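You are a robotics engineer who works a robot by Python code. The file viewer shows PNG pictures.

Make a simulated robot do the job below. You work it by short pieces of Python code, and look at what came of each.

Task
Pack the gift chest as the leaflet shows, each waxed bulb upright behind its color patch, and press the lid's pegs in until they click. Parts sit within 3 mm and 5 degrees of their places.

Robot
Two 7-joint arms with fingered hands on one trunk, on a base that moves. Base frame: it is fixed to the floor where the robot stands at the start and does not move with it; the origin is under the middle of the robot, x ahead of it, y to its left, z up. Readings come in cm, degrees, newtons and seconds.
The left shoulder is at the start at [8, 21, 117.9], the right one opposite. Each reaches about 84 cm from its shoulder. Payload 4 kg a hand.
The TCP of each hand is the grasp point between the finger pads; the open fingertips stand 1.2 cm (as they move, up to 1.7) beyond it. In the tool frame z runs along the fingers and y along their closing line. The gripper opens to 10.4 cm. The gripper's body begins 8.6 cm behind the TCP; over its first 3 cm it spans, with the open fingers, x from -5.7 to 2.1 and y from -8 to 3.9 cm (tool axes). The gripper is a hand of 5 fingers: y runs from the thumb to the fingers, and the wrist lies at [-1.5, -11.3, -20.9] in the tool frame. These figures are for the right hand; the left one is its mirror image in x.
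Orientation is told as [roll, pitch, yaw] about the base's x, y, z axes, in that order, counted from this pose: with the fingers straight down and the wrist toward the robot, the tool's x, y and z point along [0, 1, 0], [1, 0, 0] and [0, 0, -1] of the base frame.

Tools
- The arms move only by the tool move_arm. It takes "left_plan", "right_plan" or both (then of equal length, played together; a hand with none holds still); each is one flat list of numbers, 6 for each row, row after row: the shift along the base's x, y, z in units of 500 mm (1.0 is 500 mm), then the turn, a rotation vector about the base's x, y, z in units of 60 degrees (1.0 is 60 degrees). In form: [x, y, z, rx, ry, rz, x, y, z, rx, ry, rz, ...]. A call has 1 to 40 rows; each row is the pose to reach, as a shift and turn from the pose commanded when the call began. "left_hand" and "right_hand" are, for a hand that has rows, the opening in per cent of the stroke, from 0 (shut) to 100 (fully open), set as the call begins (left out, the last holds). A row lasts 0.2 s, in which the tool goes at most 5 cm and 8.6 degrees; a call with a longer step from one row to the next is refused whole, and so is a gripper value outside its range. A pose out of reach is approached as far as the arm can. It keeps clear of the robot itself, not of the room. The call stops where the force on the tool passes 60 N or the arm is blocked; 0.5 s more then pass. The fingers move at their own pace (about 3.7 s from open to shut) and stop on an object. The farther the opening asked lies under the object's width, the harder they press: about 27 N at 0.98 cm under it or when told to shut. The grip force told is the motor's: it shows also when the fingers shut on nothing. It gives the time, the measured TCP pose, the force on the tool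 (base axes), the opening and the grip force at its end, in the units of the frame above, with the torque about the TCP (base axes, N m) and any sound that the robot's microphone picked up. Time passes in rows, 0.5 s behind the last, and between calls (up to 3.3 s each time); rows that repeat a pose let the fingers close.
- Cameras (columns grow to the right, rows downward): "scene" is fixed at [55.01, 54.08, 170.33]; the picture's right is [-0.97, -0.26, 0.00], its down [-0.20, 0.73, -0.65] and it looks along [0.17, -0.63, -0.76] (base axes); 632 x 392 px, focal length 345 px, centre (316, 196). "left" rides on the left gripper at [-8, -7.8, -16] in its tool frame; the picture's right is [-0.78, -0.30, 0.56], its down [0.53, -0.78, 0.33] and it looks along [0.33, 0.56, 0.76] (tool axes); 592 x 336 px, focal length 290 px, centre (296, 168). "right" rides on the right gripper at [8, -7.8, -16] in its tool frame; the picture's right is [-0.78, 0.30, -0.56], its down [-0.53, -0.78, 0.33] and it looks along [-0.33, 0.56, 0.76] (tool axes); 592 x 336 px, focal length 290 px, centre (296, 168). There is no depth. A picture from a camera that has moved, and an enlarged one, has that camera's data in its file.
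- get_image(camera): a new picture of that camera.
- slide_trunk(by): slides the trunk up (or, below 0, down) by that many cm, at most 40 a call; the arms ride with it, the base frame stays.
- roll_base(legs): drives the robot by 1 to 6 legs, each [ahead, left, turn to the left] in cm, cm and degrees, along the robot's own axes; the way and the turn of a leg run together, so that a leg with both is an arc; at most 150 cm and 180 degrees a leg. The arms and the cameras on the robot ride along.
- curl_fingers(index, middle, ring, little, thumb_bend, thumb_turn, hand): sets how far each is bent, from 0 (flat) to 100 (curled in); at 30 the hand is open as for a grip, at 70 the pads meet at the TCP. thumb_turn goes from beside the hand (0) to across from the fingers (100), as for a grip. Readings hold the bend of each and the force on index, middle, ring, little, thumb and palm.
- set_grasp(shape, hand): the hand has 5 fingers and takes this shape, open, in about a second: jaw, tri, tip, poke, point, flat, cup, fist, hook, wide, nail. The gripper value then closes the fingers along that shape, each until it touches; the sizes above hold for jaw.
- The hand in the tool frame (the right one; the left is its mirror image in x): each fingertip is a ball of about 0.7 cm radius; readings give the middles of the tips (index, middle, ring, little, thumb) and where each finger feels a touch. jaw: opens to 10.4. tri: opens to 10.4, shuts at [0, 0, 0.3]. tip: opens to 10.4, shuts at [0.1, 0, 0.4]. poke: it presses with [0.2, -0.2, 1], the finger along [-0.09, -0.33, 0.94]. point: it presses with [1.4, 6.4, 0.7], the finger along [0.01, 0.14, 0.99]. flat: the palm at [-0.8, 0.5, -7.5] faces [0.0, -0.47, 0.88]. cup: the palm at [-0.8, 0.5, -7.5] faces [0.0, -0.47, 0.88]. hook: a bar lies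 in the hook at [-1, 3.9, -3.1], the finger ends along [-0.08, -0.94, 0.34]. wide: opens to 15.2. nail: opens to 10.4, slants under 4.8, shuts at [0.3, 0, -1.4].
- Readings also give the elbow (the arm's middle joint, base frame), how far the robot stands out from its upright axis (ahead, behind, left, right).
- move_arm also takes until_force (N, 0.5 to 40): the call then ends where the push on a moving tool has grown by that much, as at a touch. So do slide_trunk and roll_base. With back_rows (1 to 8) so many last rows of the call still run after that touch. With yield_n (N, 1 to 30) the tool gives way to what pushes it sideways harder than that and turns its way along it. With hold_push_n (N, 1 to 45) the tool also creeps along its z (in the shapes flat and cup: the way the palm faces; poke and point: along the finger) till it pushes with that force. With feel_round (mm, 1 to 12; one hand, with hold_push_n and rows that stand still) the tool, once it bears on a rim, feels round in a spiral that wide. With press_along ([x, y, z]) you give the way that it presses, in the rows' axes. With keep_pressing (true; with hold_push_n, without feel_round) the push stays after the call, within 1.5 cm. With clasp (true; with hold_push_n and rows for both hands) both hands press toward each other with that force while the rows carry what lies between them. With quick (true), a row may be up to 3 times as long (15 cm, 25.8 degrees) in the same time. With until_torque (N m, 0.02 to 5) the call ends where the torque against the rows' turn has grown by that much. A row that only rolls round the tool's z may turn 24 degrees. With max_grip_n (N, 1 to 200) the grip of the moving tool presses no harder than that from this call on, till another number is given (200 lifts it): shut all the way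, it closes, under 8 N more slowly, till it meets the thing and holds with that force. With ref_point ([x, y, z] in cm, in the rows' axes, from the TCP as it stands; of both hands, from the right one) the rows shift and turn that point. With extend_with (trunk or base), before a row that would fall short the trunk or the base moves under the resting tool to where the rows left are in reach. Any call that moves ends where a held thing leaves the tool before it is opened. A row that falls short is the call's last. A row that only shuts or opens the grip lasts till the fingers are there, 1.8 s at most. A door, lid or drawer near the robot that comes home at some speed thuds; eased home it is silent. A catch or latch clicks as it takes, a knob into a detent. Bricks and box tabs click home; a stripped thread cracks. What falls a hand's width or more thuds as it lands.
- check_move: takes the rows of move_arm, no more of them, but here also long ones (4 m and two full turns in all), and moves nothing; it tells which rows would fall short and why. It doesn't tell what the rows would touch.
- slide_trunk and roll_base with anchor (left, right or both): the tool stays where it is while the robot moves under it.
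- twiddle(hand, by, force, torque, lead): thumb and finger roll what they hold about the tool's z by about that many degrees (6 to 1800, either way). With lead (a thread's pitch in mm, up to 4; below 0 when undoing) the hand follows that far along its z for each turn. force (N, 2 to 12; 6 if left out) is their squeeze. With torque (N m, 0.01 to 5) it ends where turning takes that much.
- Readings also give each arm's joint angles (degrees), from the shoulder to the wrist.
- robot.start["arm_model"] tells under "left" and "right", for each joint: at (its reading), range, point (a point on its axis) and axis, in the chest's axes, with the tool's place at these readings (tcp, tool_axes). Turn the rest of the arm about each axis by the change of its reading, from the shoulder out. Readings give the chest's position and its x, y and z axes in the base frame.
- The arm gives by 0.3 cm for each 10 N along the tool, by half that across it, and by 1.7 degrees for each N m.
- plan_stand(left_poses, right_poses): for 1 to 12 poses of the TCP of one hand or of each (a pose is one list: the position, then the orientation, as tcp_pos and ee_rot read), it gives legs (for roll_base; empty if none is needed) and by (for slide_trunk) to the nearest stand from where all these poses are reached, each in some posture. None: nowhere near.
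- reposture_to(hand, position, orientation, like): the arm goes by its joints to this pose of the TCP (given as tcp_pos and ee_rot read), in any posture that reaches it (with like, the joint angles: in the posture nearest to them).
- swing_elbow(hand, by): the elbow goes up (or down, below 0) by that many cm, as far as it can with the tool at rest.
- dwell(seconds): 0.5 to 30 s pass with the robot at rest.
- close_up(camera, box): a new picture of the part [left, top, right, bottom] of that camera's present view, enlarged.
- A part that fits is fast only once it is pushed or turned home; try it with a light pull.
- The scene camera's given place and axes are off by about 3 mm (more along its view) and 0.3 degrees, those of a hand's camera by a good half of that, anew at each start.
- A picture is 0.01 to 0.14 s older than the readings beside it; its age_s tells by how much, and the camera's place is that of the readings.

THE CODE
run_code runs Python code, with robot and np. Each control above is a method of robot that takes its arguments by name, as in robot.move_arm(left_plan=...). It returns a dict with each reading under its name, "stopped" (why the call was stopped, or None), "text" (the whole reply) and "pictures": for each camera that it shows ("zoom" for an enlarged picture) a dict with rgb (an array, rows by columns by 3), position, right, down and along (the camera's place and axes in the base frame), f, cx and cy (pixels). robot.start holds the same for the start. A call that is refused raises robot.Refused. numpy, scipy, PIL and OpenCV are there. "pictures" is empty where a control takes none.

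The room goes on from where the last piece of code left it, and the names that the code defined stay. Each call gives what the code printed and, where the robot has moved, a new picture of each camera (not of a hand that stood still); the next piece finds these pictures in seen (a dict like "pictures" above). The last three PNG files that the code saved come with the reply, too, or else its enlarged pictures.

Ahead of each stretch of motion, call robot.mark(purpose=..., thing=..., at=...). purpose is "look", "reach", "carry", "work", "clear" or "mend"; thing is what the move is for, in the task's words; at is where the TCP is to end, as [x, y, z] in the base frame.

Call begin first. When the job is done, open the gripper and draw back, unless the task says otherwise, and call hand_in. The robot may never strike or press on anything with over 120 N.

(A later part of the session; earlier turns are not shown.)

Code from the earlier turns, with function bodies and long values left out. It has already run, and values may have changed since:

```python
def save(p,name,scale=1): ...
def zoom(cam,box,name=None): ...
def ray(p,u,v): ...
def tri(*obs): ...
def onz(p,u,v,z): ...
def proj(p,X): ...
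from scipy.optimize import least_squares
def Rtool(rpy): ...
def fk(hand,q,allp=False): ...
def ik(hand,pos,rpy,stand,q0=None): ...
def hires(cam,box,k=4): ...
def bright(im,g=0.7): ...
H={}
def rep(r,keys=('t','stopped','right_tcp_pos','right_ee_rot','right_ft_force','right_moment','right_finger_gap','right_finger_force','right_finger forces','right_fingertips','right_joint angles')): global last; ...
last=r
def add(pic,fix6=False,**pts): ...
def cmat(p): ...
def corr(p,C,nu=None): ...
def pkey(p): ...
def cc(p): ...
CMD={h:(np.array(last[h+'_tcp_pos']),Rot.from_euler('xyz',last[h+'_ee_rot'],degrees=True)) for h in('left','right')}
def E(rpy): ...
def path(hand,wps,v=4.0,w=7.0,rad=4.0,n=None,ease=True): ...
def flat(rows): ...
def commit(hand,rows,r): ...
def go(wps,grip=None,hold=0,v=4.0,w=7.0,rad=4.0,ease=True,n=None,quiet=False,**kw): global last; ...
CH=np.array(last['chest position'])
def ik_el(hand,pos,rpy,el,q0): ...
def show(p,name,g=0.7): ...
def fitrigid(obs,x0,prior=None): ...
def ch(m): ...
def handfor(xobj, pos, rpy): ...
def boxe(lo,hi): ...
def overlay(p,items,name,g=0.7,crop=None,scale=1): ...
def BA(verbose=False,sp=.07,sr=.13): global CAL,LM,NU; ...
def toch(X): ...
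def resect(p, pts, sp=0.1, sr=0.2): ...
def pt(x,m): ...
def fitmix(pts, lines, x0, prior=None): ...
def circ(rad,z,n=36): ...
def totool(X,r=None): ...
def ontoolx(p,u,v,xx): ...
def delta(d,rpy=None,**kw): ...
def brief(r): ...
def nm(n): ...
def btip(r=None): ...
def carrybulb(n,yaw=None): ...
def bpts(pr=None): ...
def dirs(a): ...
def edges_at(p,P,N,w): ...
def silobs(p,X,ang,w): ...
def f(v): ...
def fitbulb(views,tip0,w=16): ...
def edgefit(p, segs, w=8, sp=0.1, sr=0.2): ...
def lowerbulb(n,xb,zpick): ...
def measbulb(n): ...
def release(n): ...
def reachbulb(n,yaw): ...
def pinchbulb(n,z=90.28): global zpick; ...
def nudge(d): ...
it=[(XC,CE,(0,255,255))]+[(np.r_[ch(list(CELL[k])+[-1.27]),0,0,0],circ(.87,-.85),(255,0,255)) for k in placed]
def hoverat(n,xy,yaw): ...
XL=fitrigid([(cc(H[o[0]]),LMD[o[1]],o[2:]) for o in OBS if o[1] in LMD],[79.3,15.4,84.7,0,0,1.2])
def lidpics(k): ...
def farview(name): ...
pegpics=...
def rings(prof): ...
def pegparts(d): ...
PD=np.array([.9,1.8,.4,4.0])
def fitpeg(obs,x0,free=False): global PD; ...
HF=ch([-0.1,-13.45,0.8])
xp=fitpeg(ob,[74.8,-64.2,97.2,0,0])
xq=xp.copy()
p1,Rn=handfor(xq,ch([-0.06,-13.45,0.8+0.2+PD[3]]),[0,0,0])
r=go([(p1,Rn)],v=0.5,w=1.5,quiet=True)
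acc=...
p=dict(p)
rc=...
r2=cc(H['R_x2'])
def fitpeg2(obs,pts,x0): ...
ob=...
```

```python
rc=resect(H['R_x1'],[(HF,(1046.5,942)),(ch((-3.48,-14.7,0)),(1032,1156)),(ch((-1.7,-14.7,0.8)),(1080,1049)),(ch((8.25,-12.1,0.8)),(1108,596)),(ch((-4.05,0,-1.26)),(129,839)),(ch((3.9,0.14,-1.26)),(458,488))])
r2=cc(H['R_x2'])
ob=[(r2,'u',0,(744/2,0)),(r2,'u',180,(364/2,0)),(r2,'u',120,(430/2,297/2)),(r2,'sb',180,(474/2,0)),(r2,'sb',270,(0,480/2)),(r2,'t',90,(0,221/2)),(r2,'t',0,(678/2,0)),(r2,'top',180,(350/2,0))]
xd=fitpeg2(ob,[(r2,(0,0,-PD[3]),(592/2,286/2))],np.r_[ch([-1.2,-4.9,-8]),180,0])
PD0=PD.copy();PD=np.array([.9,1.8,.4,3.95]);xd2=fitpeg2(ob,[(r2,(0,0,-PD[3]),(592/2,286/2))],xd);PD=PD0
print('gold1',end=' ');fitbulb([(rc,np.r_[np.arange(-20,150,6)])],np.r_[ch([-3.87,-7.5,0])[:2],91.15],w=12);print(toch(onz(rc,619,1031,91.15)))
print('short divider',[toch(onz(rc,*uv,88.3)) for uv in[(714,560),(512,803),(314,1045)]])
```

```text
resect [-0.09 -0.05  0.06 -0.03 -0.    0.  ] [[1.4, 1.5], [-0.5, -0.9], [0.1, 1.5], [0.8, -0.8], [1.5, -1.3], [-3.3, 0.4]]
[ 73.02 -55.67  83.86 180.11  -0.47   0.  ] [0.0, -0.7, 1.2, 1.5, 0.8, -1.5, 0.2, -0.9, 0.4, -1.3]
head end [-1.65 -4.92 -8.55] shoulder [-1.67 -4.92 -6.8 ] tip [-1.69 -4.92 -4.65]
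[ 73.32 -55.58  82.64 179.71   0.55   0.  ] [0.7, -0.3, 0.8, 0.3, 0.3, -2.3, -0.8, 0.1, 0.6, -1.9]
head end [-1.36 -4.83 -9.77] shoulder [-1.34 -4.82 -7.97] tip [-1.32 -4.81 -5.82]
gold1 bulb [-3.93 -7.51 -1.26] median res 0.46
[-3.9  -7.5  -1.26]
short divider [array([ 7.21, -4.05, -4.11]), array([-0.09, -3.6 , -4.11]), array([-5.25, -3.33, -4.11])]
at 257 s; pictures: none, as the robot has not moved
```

```python
def both(wl,wr,v=4,w=7,rad=8):
    rl=path('left',wl,v,w,rad) if wl else np.zeros((1,6));rr=path('right',wr,v,w,rad) if wr else np.zeros((1,6));n=max(len(rl),len(rr))
    return np.vstack([rl]+[rl[-1:]]*(n-len(rl))),np.vstack([rr]+[rr[-1:]]*(n-len(rr)))
CMD['left']=(np.array(last['left_tcp_pos']),E(last['left_ee_rot']))
for hp in([74,-12,99],[72,-8,101]):
    hp=np.array(hp,float)
    rl,rr=both([([66,25,106],[-45,0,0]),(hp+[0,8,0],[-90,0,0]),(hp+[0,2.8,0],[-90,0,0])],[([74,-45,106],[20,0,0]),(hp,[90,0,0])],v=4.8,w=8,rad=4)
    print(len(rl),robot.check_move(left_plan=flat(rl),right_plan=flat(rr))['text'])
    for hd,pp_,ro in(('right',hp,90),('left',hp+[0,2.8,0],-90)):
        q,e,m=ik(hd,pp_,[ro,0,0],(23.1,-2,0,128),last[hd+'_joint angles']);print(hd,np.round(q),round(e,2),np.round(fk(hd,q,True)[2][3]+CH))
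```

```text
19 every row is in reach
left fingertips at the last pose, as now bent (base frame): [[79.7, -9.5, 99.6], [79.8, -9.6, 97.9], [79.9, -9.2, 96.2], [79.6, -7.3, 94.7], [68.0, -9.5, 99.0]]
right fingertips at the last pose, as now bent (base frame): [[74.3, -11.7, 100.0], [74.2, -11.7, 98.3], [73.2, -17.7, 96.6], [73.0, -18.3, 95.5], [73.1, -11.8, 99.2]]
right [ 40.  10. -26.  76.  97. -67.  -6.] 0.0 [ 34. -26.  98.]
left [ -4.   8. -11.  78.  97. -39.  -8.] 0.0 [34. 19. 98.]
18 every row is in reach
left fingertips at the last pose, as now bent (base frame): [[77.7, -5.5, 101.6], [77.8, -5.6, 99.9], [77.9, -5.2, 98.2], [77.6, -3.3, 96.7], [66.0, -5.5, 101.0]]
right fingertips at the last pose, as now bent (base frame): [[72.3, -7.7, 102.0], [72.2, -7.7, 100.3], [71.2, -13.7, 98.6], [71.0, -14.3, 97.5], [71.1, -7.8, 101.2]]
right [ 25.   3. -14.  86.  91. -64.  -1.] 0.0 [ 31. -23.  98.]
left [ -6.   3.  -0.  86.  91. -46.  -1.] 0.0 [31. 19. 98.]
at 257 s; pictures: scene
```

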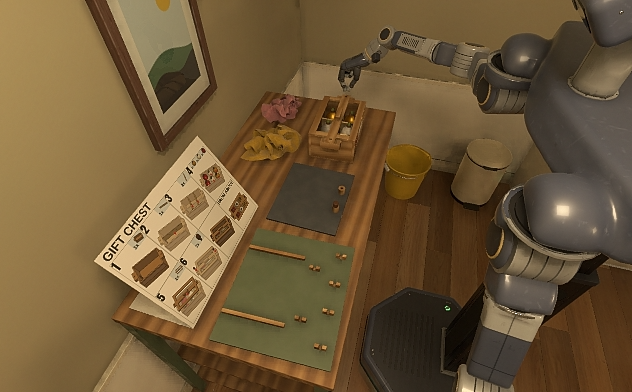

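```python
import inspect
print(CMD['right'][0], CMD['right'][1].as_euler('xyz',degrees=True) if hasattr(CMD['right'][1],'as_euler') else CMD['right'][1])
print(last['text'])
p=robot.get_image(camera='scene')['pictures']['scene']
from PIL import Image
Image.fromarray(p['rgb']).resize((1264,784),Image.LANCZOS).save('a.png')
p=robot.get_image(camera='right')['pictures']['right']
Image.fromarray(p['rgb']).resize((1184,672),Image.LANCZOS).save('b.png')
```

```text
[ 74.69 -64.5   96.79] [ 6.  -5.6 -0.3]
t: 256.7
left_tcp_pos: [48.06, 62.04, 97.0]
left_ee_rot: [-0.1, -0.1, 20.0]
left_ft_force: [-0.3, 0.0, 0.0]
left_moment: [-0.02, 0.03, 0.0]
left_finger_gap: 10.34
left_finger_force: 0.1
left_shape: jaw
left_bend: [30.0, 30.0, 30.0, 30.0, 30.0, 97.0]
left_finger forces: [0.0, 0.0, 0.1, 0.0, 0.0, 0.0]
left_fingertips: [[-0.6, 5.83, 0.28], [1.14, 5.89, 0.45], [2.81, 6.03, 0.0], [4.26, 5.72, -1.9], [-0.04, -5.88, 0.21]]
left_joint angles: [92.2, 35.0, -13.7, 83.5, 39.3, -94.3, -48.0]
left_elbow: [30.78, 34.59, 102.38]
right_tcp_pos: [74.69, -64.5, 96.79]
right_ee_rot: [6.0, -5.6, -0.3]
right_ft_force: [0.3, 0.1, 0.5]
right_moment: [0.02, -0.02, -0.01]
right_finger_gap: 0.02
right_finger_force: 0.1
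right_shape: tri
right_bend: [70.0, 71.0, 97.0, 98.0, 69.0, 100.0]
right_finger forces: [0.0, 0.0, 0.0, 0.0, 0.0, 0.1]
right_fingertips: [[0.86, 0.45, 0.43], [-0.81, 0.25, 0.33], [-2.49, -0.73, -5.89], [-3.66, -0.77, -6.39], [0.08, -0.78, 0.21]]
right_joint angles: [76.1, 74.6, -82.8, 38.7, 110.6, -54.5, -49.4]
right_elbow: [36.42, -51.5, 119.71]
right joints allow a turn about the tool's z of: [130.0, -20.0]
trunk travel left (down, up): [-65.5, 18.5]
robot x, y, heading: [23.65, -2.02, -0.4]
stands out: [55.7, 27.0, 70.9, 71.4]
chest position: [23.65, -1.9, 128.04]
chest axes: [[1.0, -0.0032, -0.0015], [0.0032, 1.0, 0.0003], [0.0015, -0.0003, 1.0]]
stopped in row 6 (right hand): the held thing left the tool; the commanded pose is now the measured one
at 257 s; pictures: a.png, b.png
```

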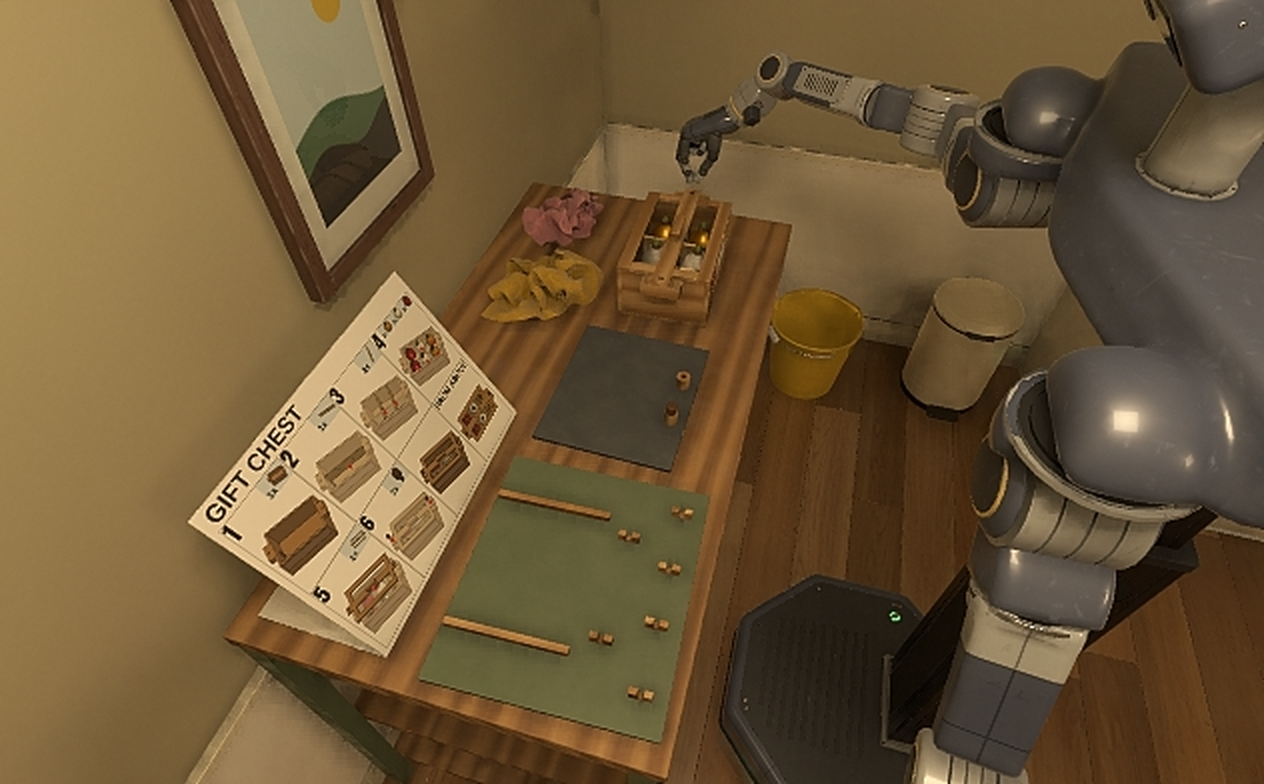

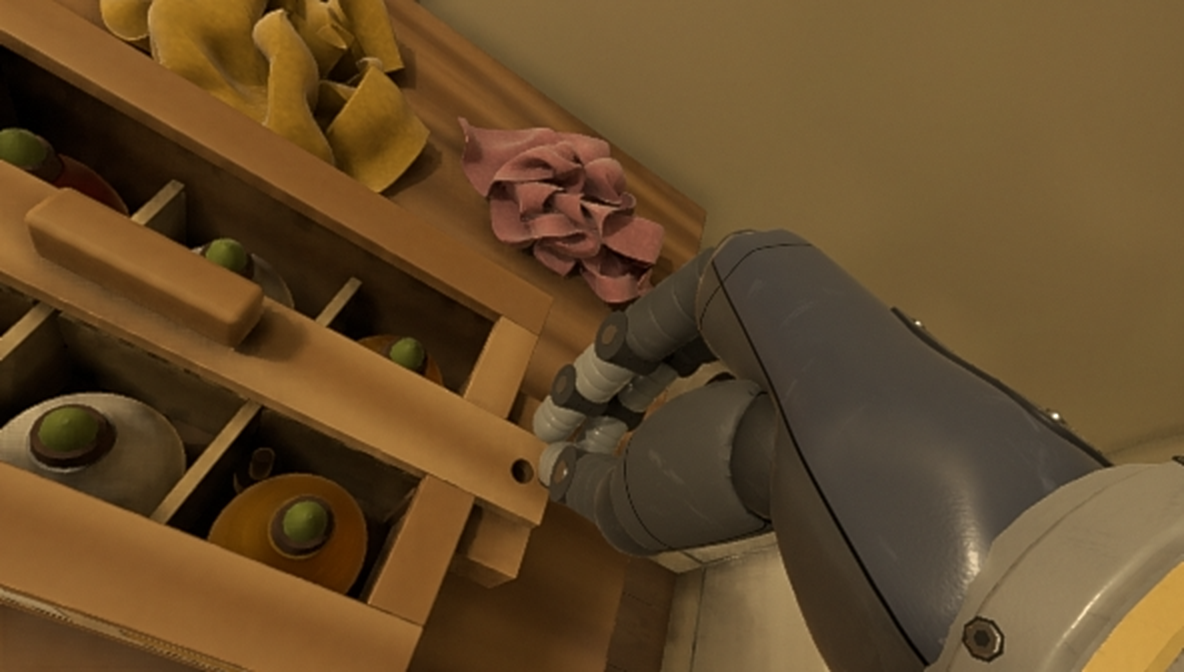

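```python
robot.mark(purpose="mend", thing="lid", at=[74.7,-50.8,94.72])
r=go([([74.7,-57,98.2],[3,-4,0.3]),([74.7,-50.8,97.8],[0,-2.5,0.7]),([74.7,-50.8,94.72],[0,-2.5,0.7])],grip=32,v=3.0,rad=2.0)
p=robot.get_image(camera='right')['pictures']['right']
Image.fromarray(p['rgb']).resize((1184,672),Image.LANCZOS).save('b.png')
```

```text
t 258.8
stopped None
right_tcp_pos [74.53, -50.8, 94.82]
right_ee_rot [0.0, -2.6, 0.7]
right_ft_force [0.3, -0.1, 1.1]
right_moment [0.03, -0.01, -0.02]
right_finger_gap 3.15
right_finger_force 0.1
right_finger forces [0.0, 0.1, 0.1, 0.0, 0.0, 0.0]
right_fingertips [[0.8, 2.52, 0.39], [-0.94, 2.35, 0.44], [-2.5, -0.72, -5.52], [-3.57, -0.8, -6.15], [-0.02, -2.54, 0.25]]
right_joint angles [83.3, 77.8, -101.5, 77.2, 85.2, -36.7, -7.4]
* right joints allow a turn about the tool's z of [0.0, -90.0]
cmd [ 74.7  -50.8   94.72] [ 0.  -2.5  0.7]
at 259 s; pictures: scene, right, b.png
```

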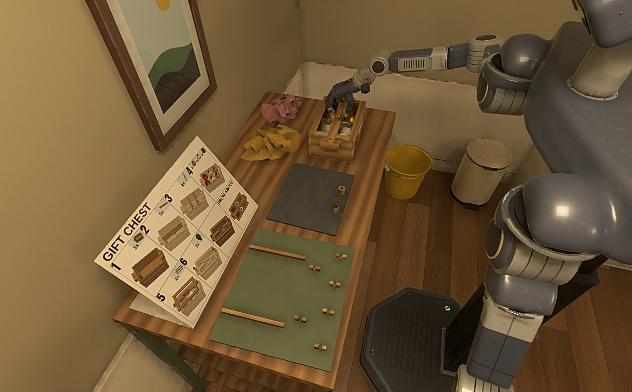

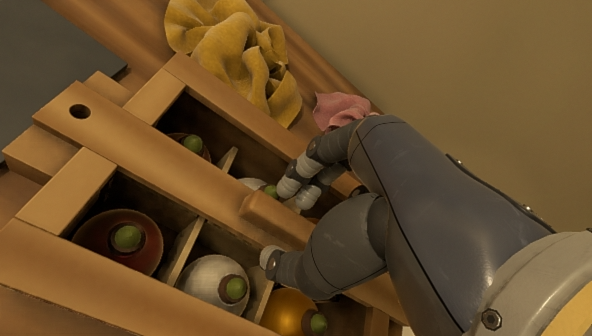

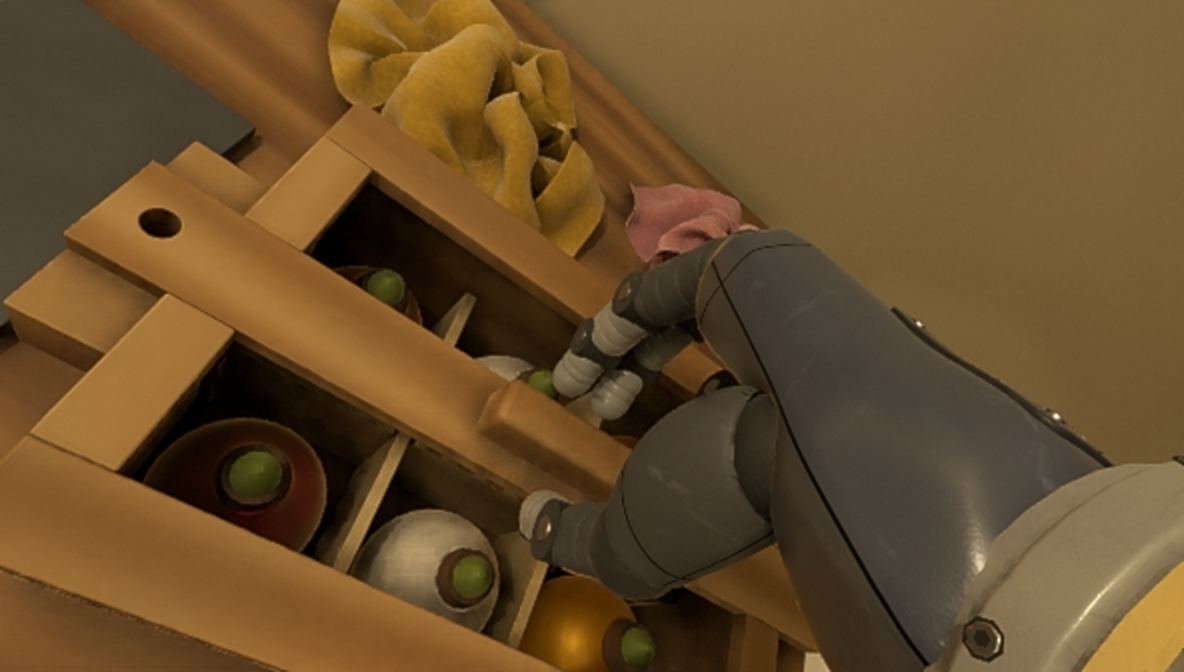

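```python
r=go([],grip=0,max_grip_n=16)
wps=[([74.7,-50.8,99.5],[0,-2.5,0.7]),([77,-20,99.5],[0,-2.5,1]),([79.4,15.4,95],[0,-2.5,1.3]),([79.4,15.4,87.6],[0,-2.5,1.3])]
rows=path('right',wps,v=4.5,rad=4)
print(len(rows))
c=robot.check_move(right_plan=flat(rows)); print(c['text'])
print(XL)
```

```text
t 260.5
stopped None
right_tcp_pos [74.52, -50.8, 94.84]
right_ee_rot [0.1, -2.6, 0.7]
right_ft_force [-1.2, 0.1, 0.2]
right_moment [0.01, 0.03, 0.01]
right_finger_gap 0.84
right_finger_force 15.1
right_finger forces [9.6, 6.1, 0.0, 0.0, 15.8, 0.0]
right_fingertips [[0.91, 1.1, 0.48], [-0.92, 1.16, 0.22], [-2.5, -0.69, -6.07], [-3.66, -0.8, -6.75], [-0.03, -1.43, 0.29]]
right_joint angles [83.3, 77.8, -101.5, 77.2, 85.2, -36.7, -7.4]
* left_mean force [-0.07, -0.16, -0.13]
* right_mean force [0.2, 0.09, 0.11]
* right_touch [[0.85, 0.56, 0.39], [-0.86, 0.71, 0.35], None, None, [0.02, -0.95, 0.33]]
* right joints allow a turn about the tool's z of [0.0, -90.0]
cmd [ 74.7  -50.8   94.72] [ 0.  -2.5  0.7]
19
every row is in reach
right fingertips at the last pose, as now bent (base frame): [[80.4, 16.3, 87.2], [80.5, 14.5, 87.4], [78.4, 12.8, 93.7], [78.3, 11.7, 94.3], [78.0, 15.3, 87.3]]
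[79.41953361 15.38859802 84.66500676  0.02457777  0.46189522  1.3264781 ]
at 260 s; pictures: scene, right
```

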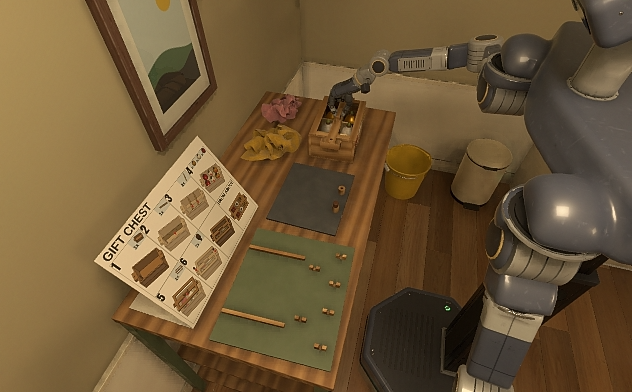

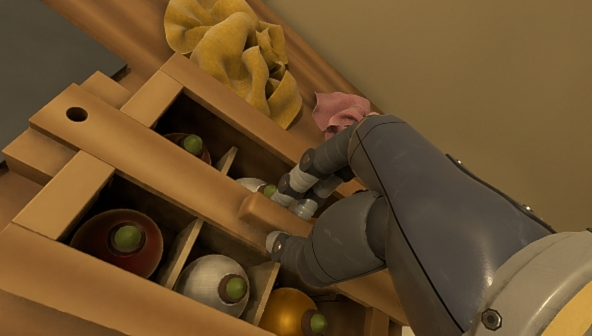

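```python
robot.mark(purpose="mend", thing="lid", at=[79.45,15.35,86.25])
wps=[([74.7,-50.8,99.5],[0,-2.5,0.7]),([77,-20,99.5],[0,-2.5,1]),([79.45,15.35,94],[0,-2.5,1.3]),([79.45,15.35,87.0],[0,-2.5,1.3])]
r=go(wps,v=4.0,rad=3.5)
p=hires('scene',[180,190,400,392],4); show(p,'a.png')
```

```text
t 266.0
stopped None
right_tcp_pos [79.36, 15.27, 87.09]
right_ee_rot [-0.1, -2.7, 1.0]
right_ft_force [-0.7, 0.2, -1.1]
right_moment [0.02, -0.04, 0.0]
right_finger_gap 0.93
right_finger_force 16.1
right_finger forces [10.0, 6.8, 0.0, 0.0, 16.7, 0.0]
right_fingertips [[0.9, 1.15, 0.41], [-0.89, 1.21, 0.35], [-2.48, -0.41, -6.6], [-3.71, -0.59, -7.1], [-0.03, -1.43, 0.29]]
right_joint angles [-23.5, 67.6, -92.5, 41.4, 34.5, -61.1, 83.9]
* right_touch [[0.84, 0.64, 0.39], [-0.92, 0.64, 0.26], None, None, [-0.02, -0.91, 0.32]]
* right joints allow a turn about the tool's z of [30.0, -50.0]
cmd [79.45 15.35 87.  ] [ 0.  -2.5  1.3]
at 266 s; pictures: scene, right, a.png
```

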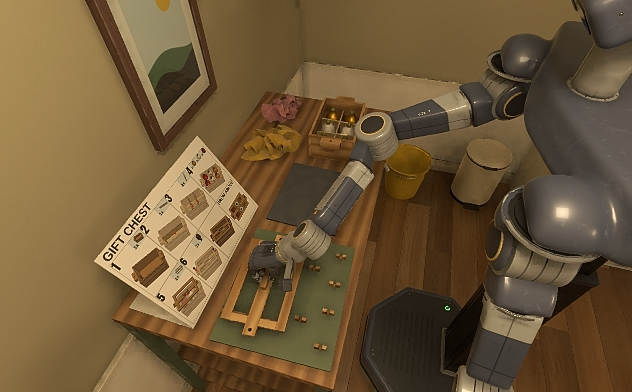

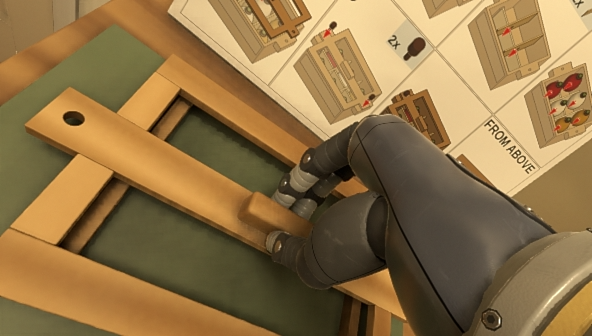

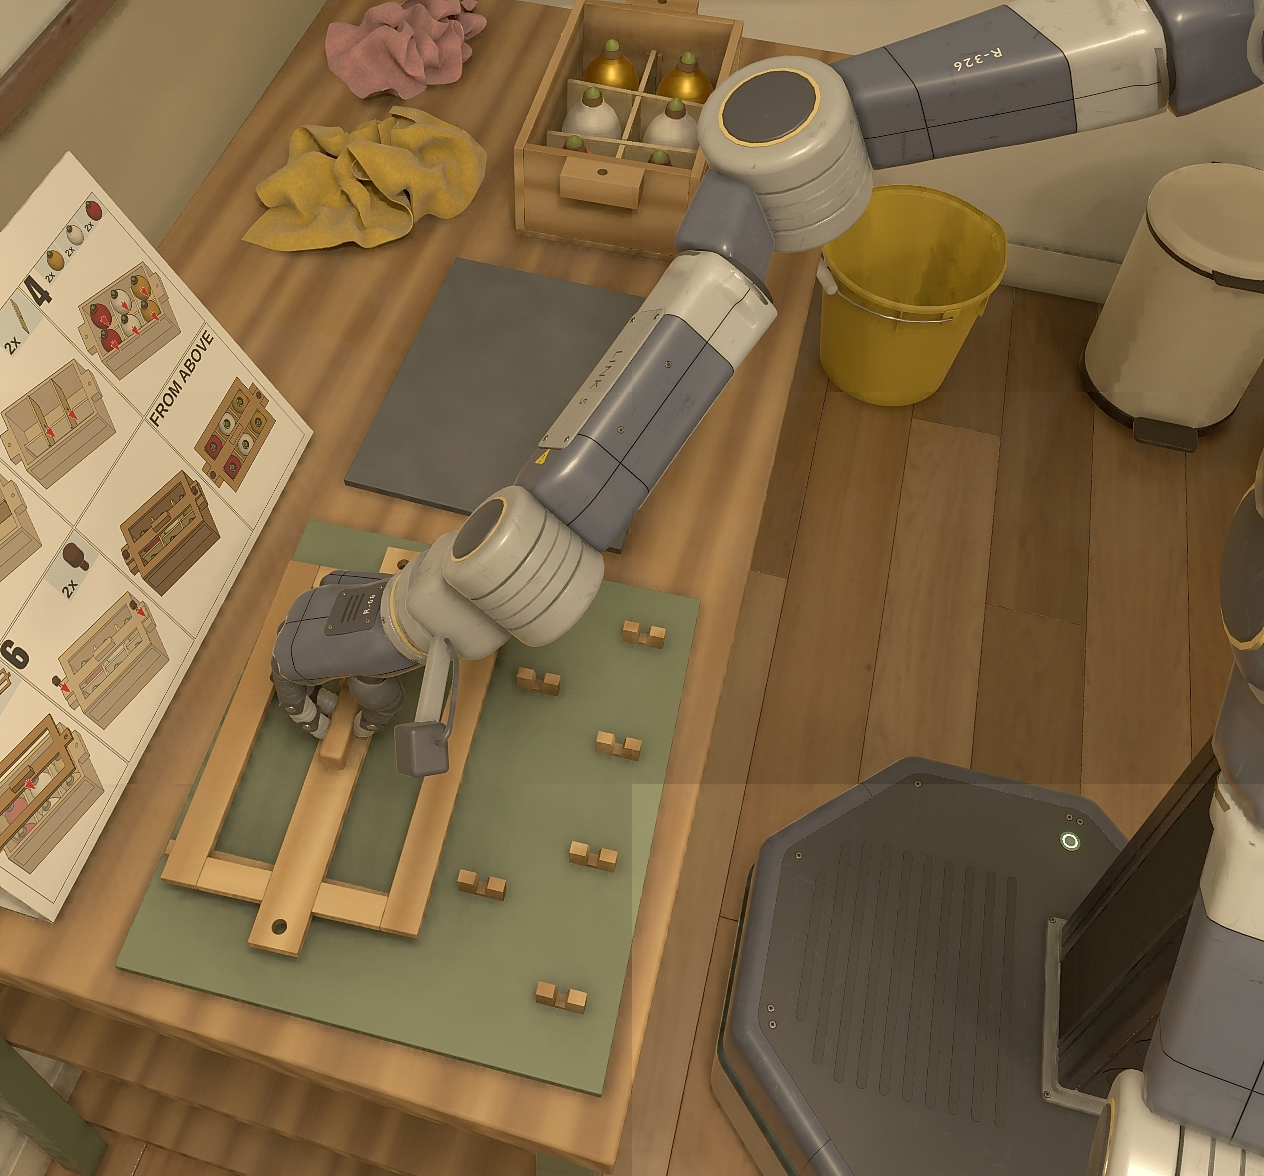

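```python
r=go([([79.45,15.35,86.12],None)],v=0.5,until_force=4)
r=go([],grip=30)
print(LM)
```

```text
t 267.2
stopped None
right_tcp_pos [79.46, 15.26, 86.32]
right_ee_rot [-0.1, -2.7, 1.2]
right_ft_force [-0.4, -0.5, -0.5]
right_moment [0.01, 0.01, -0.02]
right_finger_gap 0.92
right_finger_force 15.6
right_finger forces [10.2, 5.8, 0.0, 0.1, 15.9, 0.0]
right_fingertips [[0.9, 1.15, 0.41], [-0.92, 1.06, 0.42], [-2.48, -0.41, -6.6], [-3.71, -0.59, -7.1], [0.16, -1.4, 0.28]]
right_joint angles [-24.3, 66.7, -92.5, 39.7, 33.9, -59.7, 84.1]
* right_touch [[0.8, 0.71, 0.38], [-0.97, 0.73, 0.28], None, None, [0.12, -0.92, 0.32]]
* right joints allow a turn about the tool's z of [30.0, -50.0]
cmd [79.45 15.35 86.12] [ 0.  -2.5  1.3]
t 268.7
stopped None
right_tcp_pos [79.44, 15.26, 86.31]
right_ee_rot [-0.1, -2.6, 1.2]
right_ft_force [-0.1, -0.6, -0.2]
right_moment [-0.01, -0.03, 0.0]
right_finger_gap 3.15
right_finger_force 0.0
right_finger forces [0.0, 0.0, 0.0, 0.1, 0.0, 0.0]
right_fingertips [[0.86, 2.25, 0.38], [-0.81, 2.32, 0.33], [-2.43, -0.67, -5.71], [-3.68, -0.73, -6.29], [-0.02, -2.36, 0.21]]
right_joint angles [-24.3, 66.7, -92.5, 39.7, 34.0, -59.8, 84.1]
* left_mean force [-0.07, 0.0, -0.03]
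* right_mean force [0.09, -0.25, 0.09]
* right joints allow a turn about the tool's z of [30.0, -50.0]
cmd [79.45 15.35 86.12] [ 0.  -2.5  1.3]
{'Lf1': array([68.41625205,  3.84245654, 88.70554964]), 'Lf2': array([67.95956855,  3.85688374, 88.73802982]), 'Ln1': array([67.94250939, 25.96220168, 88.63918928]), 'Ln2': array([67.46261641, 25.93936159, 88.6311615 ]), 'Lnb': array([67.46864816, 25.90170444, 83.06554027]), 'Ls1': array([68.13091117, 19.11178902, 88.49747944]), 'Ls2': array([67.6386858 , 19.10498461, 88.49862423]), 'Ls3': array([68.08991515, 18.27129365, 88.67835412]), 'Ls4': array([67.61559968, 18.22847076, 88.59082631]), 'bot': array([ 66.07960509, -38.81023112,  82.09846696]), 'c_ff': array([ 83.14783297, -62.79730223,  92.33684552]), 'c_fr': array([ 66.37757468, -62.8962392 ,  92.51625782]), 'c_nf': array([ 82.8252728 , -38.57815155,  92.33219147]), 'c_nr': array([ 66.10836024, -38.76028871,  92.39570927]), 'f1': array([70.63623526, 16.77152142, 95.87355746]), 'f2': array([71.27108851, 17.07654719, 98.41499968]), 'f3': array([64.86906808, 16.33521842, 97.03742812]), 'floor_ff': array([ 82.23132545, -61.83098359,  82.95924751]), 'g1': array([68.67455653, 16.85361101, 89.05848137]), 'g2': array([69.37981043, 17.05767157, 91.50290489]), 'g3': array([65.96957965, 16.19053851, 89.63686653]), 'gold1': array([ 74.20900746, -19.48445247,  91.03812935]), 'gold2': array([ 83.42714649, -11.03460453,  91.13031689]), 'h1': array([ 75.62121723, -49.08189376,  99.61337099]), 'h2': array([ 76.3695712 , -48.78596807, 102.11832251]), 'h3': array([ 72.67913952, -49.39760877, 100.43711872]), 'hole': array([ 74.45202125, -37.31491986,  92.3753418 ]), 'i1': array([ 75.41736712, -48.80464504,  98.96616311]), 'i2': array([ 75.96629654, -48.51797563, 101.41119308]), 'i3': array([ 72.66631969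, -49.9086953 ,  99.39244808]), 'in_ff': array([ 82.24431708, -61.93130325,  92.3719896 ]), 'in_fr': array([ 67.25937457, -61.97097755,  92.46152232]), 'in_nf': array([ 81.92220441, -39.4483481 ,  92.30809537]), 'in_nr': array([ 67.00426457, -39.61089169,  92.38790815]), 'j1': array([ 74.02193568, -39.71495968,  98.82308865]), 'j2': array([ 73.57438625, -39.73368891,  98.81832928]), 'j3': array([ 73.50037503, -39.65824391,  93.24723483]), 'k1': array([ 81.83364186, -54.54734366,  98.94035318]), 'k2': array([ 81.87429088, -53.9707947 ,  93.39650051]), 'k3': array([ 67.22298613, -53.65102736,  93.29143379]), 'k4': array([ 67.25242367, -54.13402264,  98.86149346]), 'lc1': array([88.1108631 ,  3.42047657, 84.49160816]), 'lc2': array([71.39755524,  2.99145222, 84.49988503]), 'lc3': array([70.78873391, 27.30154726, 84.72087974]), 'lc4': array([87.50808552, 27.62315561, 84.54412335]), 'le1': array([81.3784926 ,  0.64209291, 84.53556207]), 'le2': array([78.23665076,  0.53106205, 84.50718967]), 'le3': array([80.68246934, 30.10204793, 84.62969185]), 'le4': array([77.44974397, 30.02198657, 84.74489203]), 'lh1': array([79.76948046,  1.92722123, 84.65539149]), 'lh2': array([79.14121047, 28.80877644, 84.64759067]), 'lug1': array([ 77.89168869, -36.02005344,  92.37198363]), 'lug2': array([ 70.95403301, -36.08717727,  92.34560509]), 'lug2b': array([ 70.94340339, -36.10359058,  89.99447757]), 'm_ff': array([ 87.19275041, -33.39640249,  82.67754473]), 'm_nf': array([88.0507078, -6.5888911, 82.778496 ]), 'm_nr': array([65.22504207, -5.804892  , 82.36491773]), 'peg1': array([ 67.37016777, -15.3035218 ,  86.52923652]), 'peg2': array([ 67.07166468, -23.26623656,  86.58984597]), 'red1': array([ 72.59878292, -11.41316086,  91.03412319]), 'red2': array([ 82.57698786, -27.62254722,  91.12448725]),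 's1n1': array([63.39236287, 20.09135136, 88.44886993]), 's1n2': array([62.89766402, 20.093182  , 88.54892852]), 's1nb': array([62.91171693, 20.05884253, 83.02536273]), 's2f1': array([61.67059669, 15.98330936, 88.75299488]), 's2f2': array([61.19141273, 16.01131719, 88.88073234]), 'sl1': array([ 74.99126519, -54.14285656,  88.29915383]), 'sl2': array([ 74.51311468, -54.14626796,  88.28628705]), 'white1': array([ 73.89275432, -28.26522865,  91.09364369]), 'white2': array([ 83.22324512, -19.82840082,  91.07403704])}
at 269 s; pictures: scene, right
```

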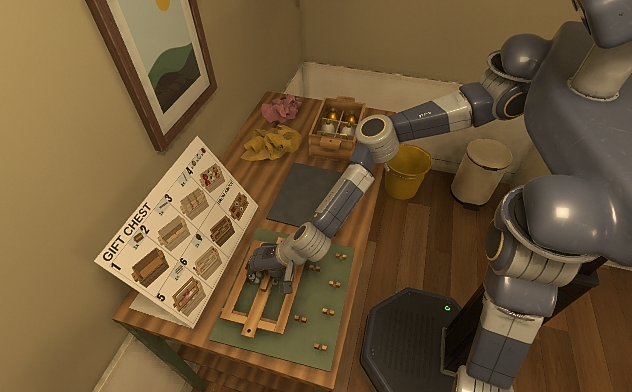

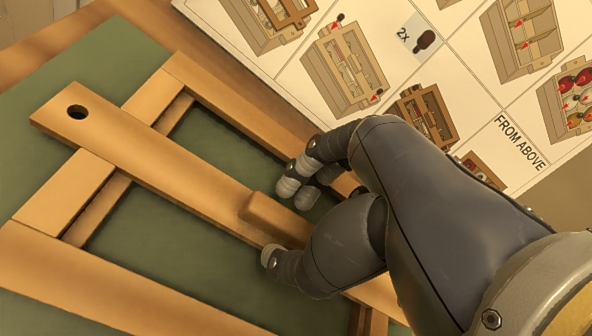

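```python
G1=ch([-3.92,-7.5,-2.1]); print(G1)
robot.mark(purpose="mend", thing="gold bulb", at=[float(G1[0]),float(G1[1]),90.3])
r=go([([79.45,15.35,90],None),([79,12,94],[0,-2,-2])],v=3.5,rad=2,quiet=True)
r=robot.set_grasp(shape='tip',hand='right')
r=go([([75,-20,102],[0,0,-22]),([G1[0],G1[1],101],[0,0,-45.5]),([G1[0],G1[1],94.5],[0,0,-45.5])],grip=26,v=4.5,rad=5)
ps=hires('scene',[302,68,381,165],8); ph=hires('right',[148,84,444,336],4)
overlay(ps,it,'a.png'); overlay(ph,it,'b.png')
```

```text
[ 70.79369674 -58.28389863  90.31200199]
t 276.2
stopped None
right_tcp_pos [71.02, -58.48, 94.54]
right_ee_rot [0.0, 0.2, -45.5]
right_ft_force [-0.6, 0.7, -0.2]
right_moment [0.01, 0.02, 0.0]
right_finger_gap 2.81
right_finger_force 0.0
right_finger forces [0.0, 0.0, 0.0, 0.1, 0.0, 0.0]
right_fingertips [[-0.04, 2.1, 0.36], [-0.91, -0.42, -4.76], [-2.47, -0.64, -5.68], [-3.65, -0.84, -6.24], [0.04, -2.08, 0.32]]
right_joint angles [84.6, 73.6, -96.6, 79.7, 45.4, -55.6, 54.0]
* right joints allow a turn about the tool's z of [110.0, -110.0]
cmd [ 70.79 -58.28  94.5 ] [  0.    0.  -45.5]
at 276 s; pictures: scene, right, a.png, b.png
```

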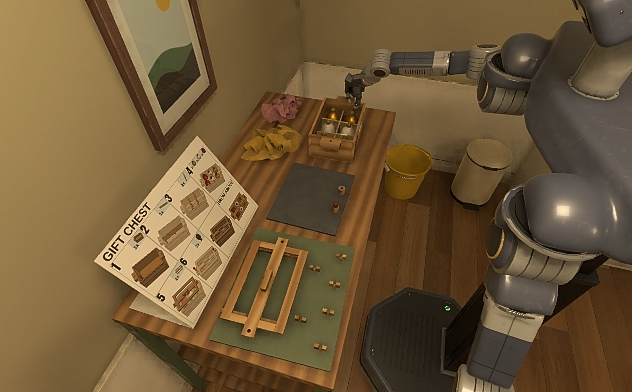

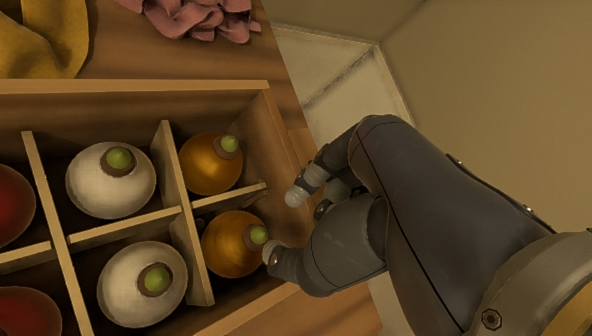

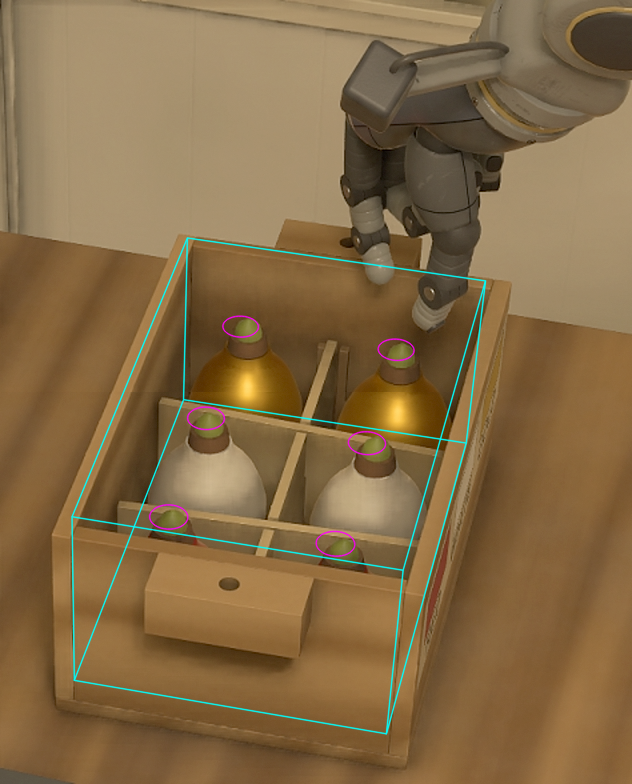

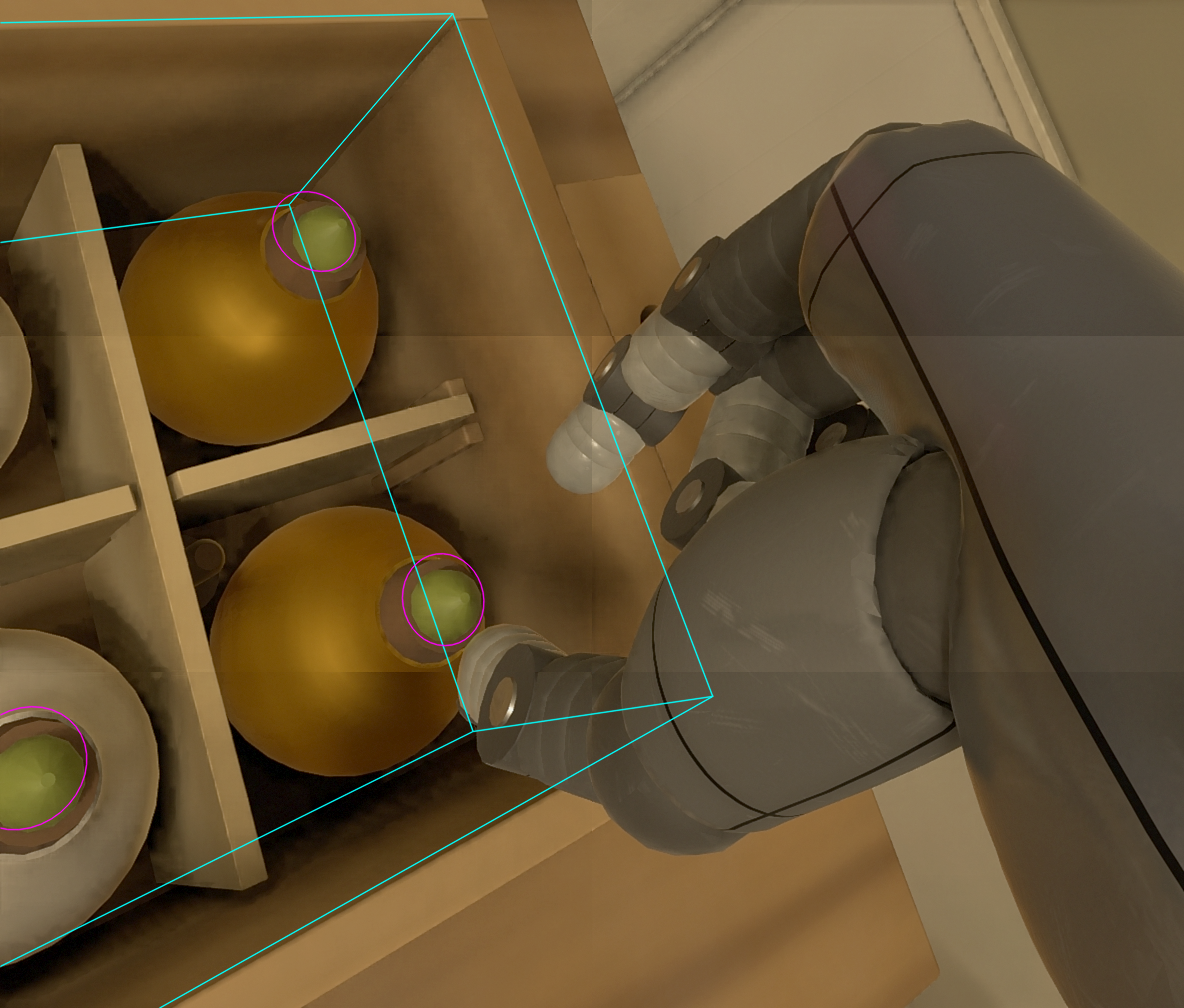

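```python
r=go([([70.68,-58.28,90.3],None)],v=2.0)
ph=hires('right',[148,84,444,336],4); overlay(ph,it,'b.png')
```

```text
t 277.6
stopped None
right_tcp_pos [70.65, -58.25, 90.3]
right_ee_rot [0.1, 0.2, -45.5]
right_ft_force [0.3, 0.6, 0.6]
right_moment [0.01, 0.02, -0.01]
right_finger_gap 2.81
right_finger_force 0.1
right_finger forces [0.0, 0.0, 0.0, 0.1, 0.0, 0.0]
right_fingertips [[-0.04, 2.1, 0.36], [-0.91, -0.42, -4.76], [-2.47, -0.64, -5.68], [-3.65, -0.84, -6.24], [0.04, -2.08, 0.32]]
right_joint angles [84.4, 69.1, -99.7, 76.5, 40.8, -51.2, 55.6]
* right joints allow a turn about the tool's z of [110.0, -30.0]
cmd [ 70.68 -58.28  90.3 ] [  0.    0.  -45.5]
at 278 s; pictures: scene, right, b.png
```

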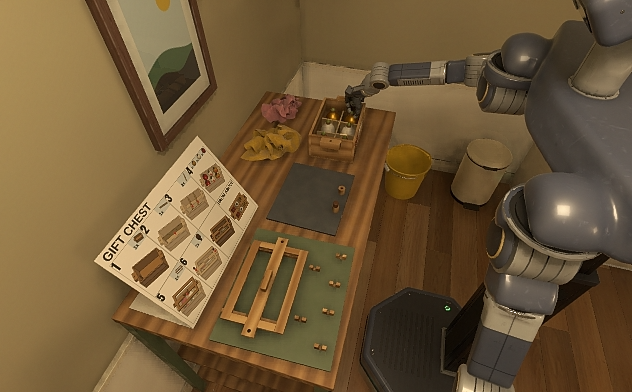

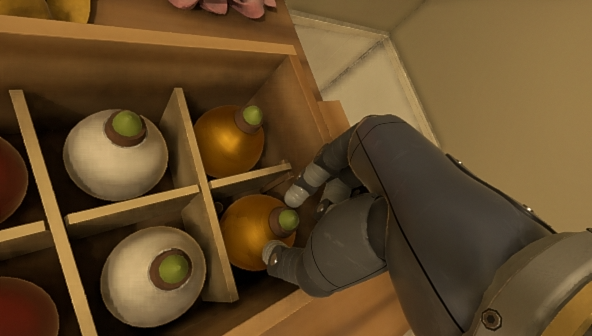

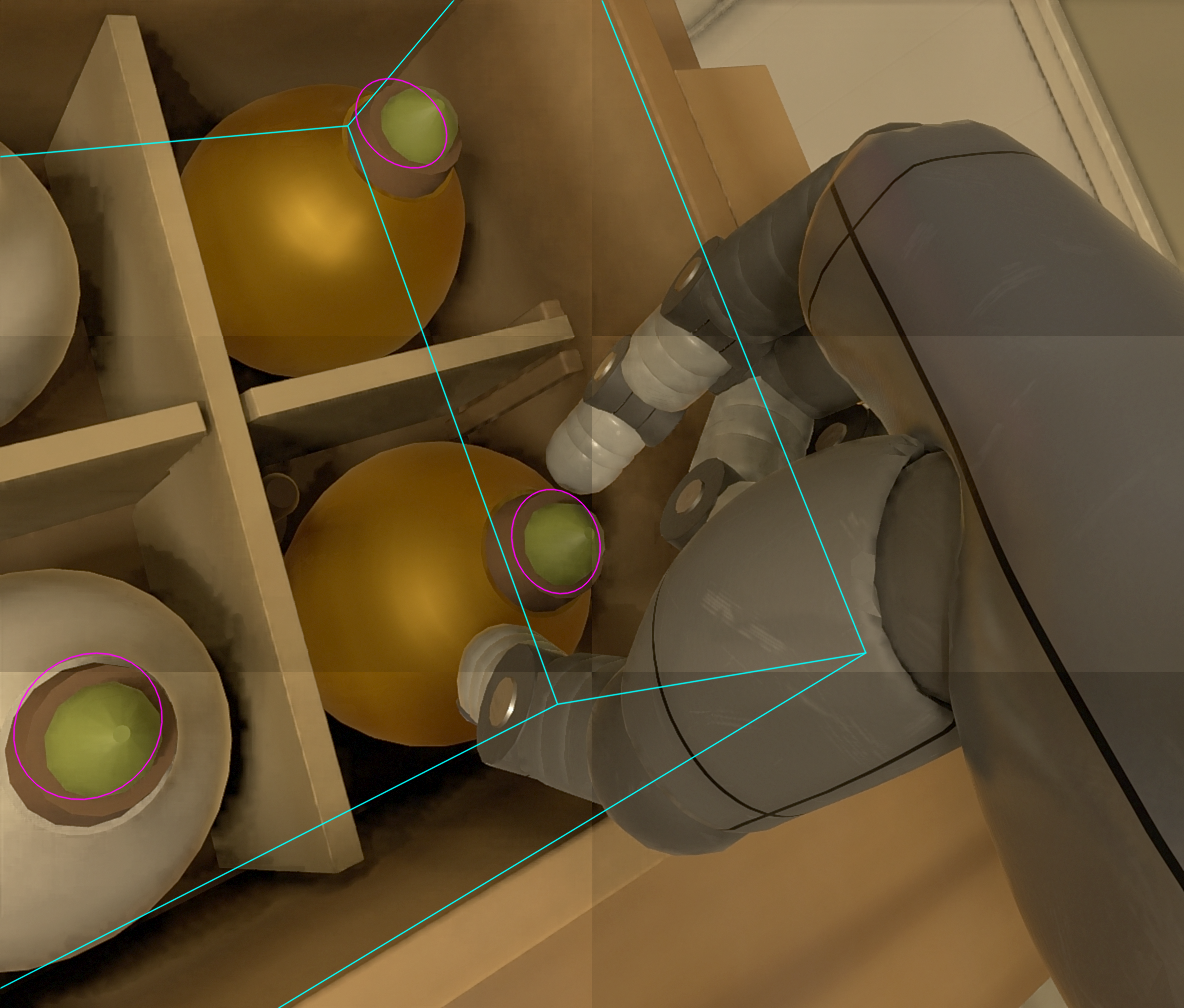

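```python
r=go([],grip=0,max_grip_n=10)
wps=[([70.55,-58.45,95],None),([70.55,-58.45,104],None),([78,-28,104],[0,0,-40]),([78,-28,90.8],[0,0,-40])]
rows=path('right',wps,v=4,rad=2.5)
print(robot.check_move(right_plan=flat(rows))['text'])
ph=hires('right',[148,84,444,336],4); show(ph,'b.png')
```

```text
t 279.1
stopped None
right_tcp_pos [70.64, -58.24, 90.31]
right_ee_rot [0.1, 0.2, -45.5]
right_ft_force [0.0, 0.0, 0.3]
right_moment [-0.01, 0.03, 0.01]
right_finger_gap 1.48
right_finger_force 10.4
right_finger forces [8.2, 0.0, 0.0, 0.0, 8.3, 0.0]
right_fingertips [[0.1, 1.41, 0.32], [-0.85, -0.34, -5.25], [-2.54, -0.66, -6.17], [-3.63, -0.78, -6.66], [0.01, -1.46, 0.25]]
right_joint angles [84.4, 69.1, -99.7, 76.5, 40.8, -51.2, 55.6]
* left_mean force [0.13, -0.27, 0.14]
* right_mean force [0.18, -0.17, 0.0]
* right_touch [[0.04, 1.04, 0.46], None, None, None, [0.15, -0.87, 0.32]]
* right joints allow a turn about the tool's z of [110.0, -30.0]
cmd [ 70.68 -58.28  90.3 ] [  0.    0.  -45.5]
every row is in reach
right fingertips at the last pose, as now bent (base frame): [[79.1, -28.9, 90.5], [77.2, -28.5, 96.2], [75.8, -29.5, 97.0], [75.0, -30.3, 97.6], [76.9, -27.2, 90.6]]
at 279 s; pictures: scene, right, b.png
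```

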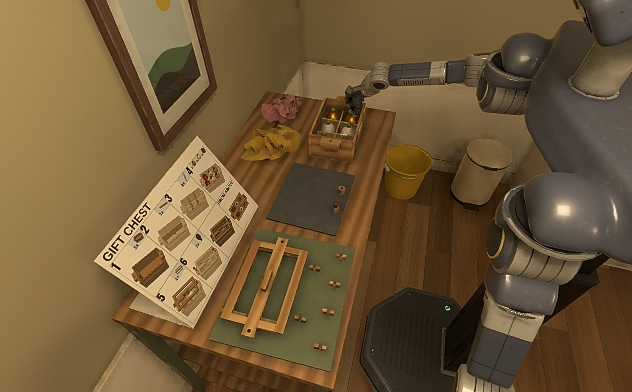

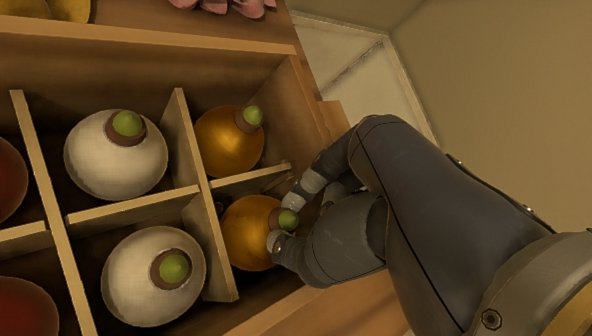

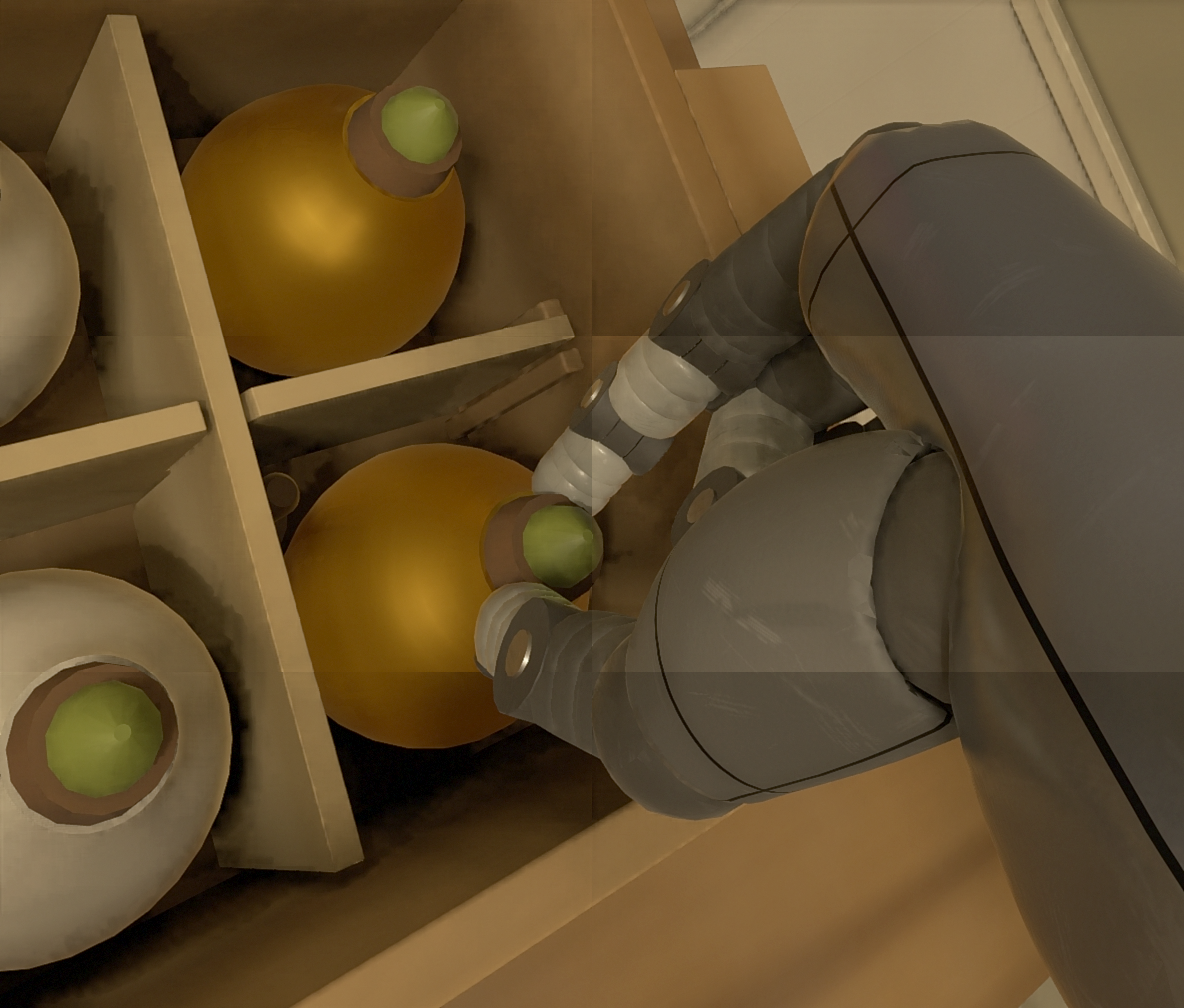

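```python
robot.mark(purpose="mend", thing="gold bulb", at=[78,-28,90.25])
wps=[([70.58,-58.42,95],None),([70.58,-58.42,103.5],None),([78,-28,103.5],[0,0,-45.5]),([78,-28,90.75],None)]
r=go(wps,v=3.2,rad=2.5)
ps=hires('scene',[280,100,380,200],8); show(ps,'a.png')
```

```text
t 283.5
stopped None
right_tcp_pos [77.95, -27.85, 90.87]
right_ee_rot [0.0, 0.1, -45.5]
right_ft_force [0.3, 0.5, -1.5]
right_moment [-0.02, 0.0, 0.02]
right_finger_gap 1.47
right_finger_force 9.9
right_finger forces [7.8, 0.1, 0.1, 0.0, 7.9, 0.1]
right_fingertips [[0.1, 1.41, 0.32], [-0.78, -0.31, -5.87], [-2.48, -0.58, -6.48], [-3.67, -0.6, -6.92], [0.07, -1.39, 0.3]]
right_joint angles [43.7, 69.9, -103.1, 87.1, 32.7, -81.3, 100.8]
* right_touch [[-0.03, 1.02, 0.5], None, None, None, [0.1, -0.87, 0.45]]
* right joints allow a turn about the tool's z of [120.0, -60.0]
cmd [ 78.   -28.    90.75] [  0.    0.  -45.5]
at 284 s; pictures: scene, right, a.png
```

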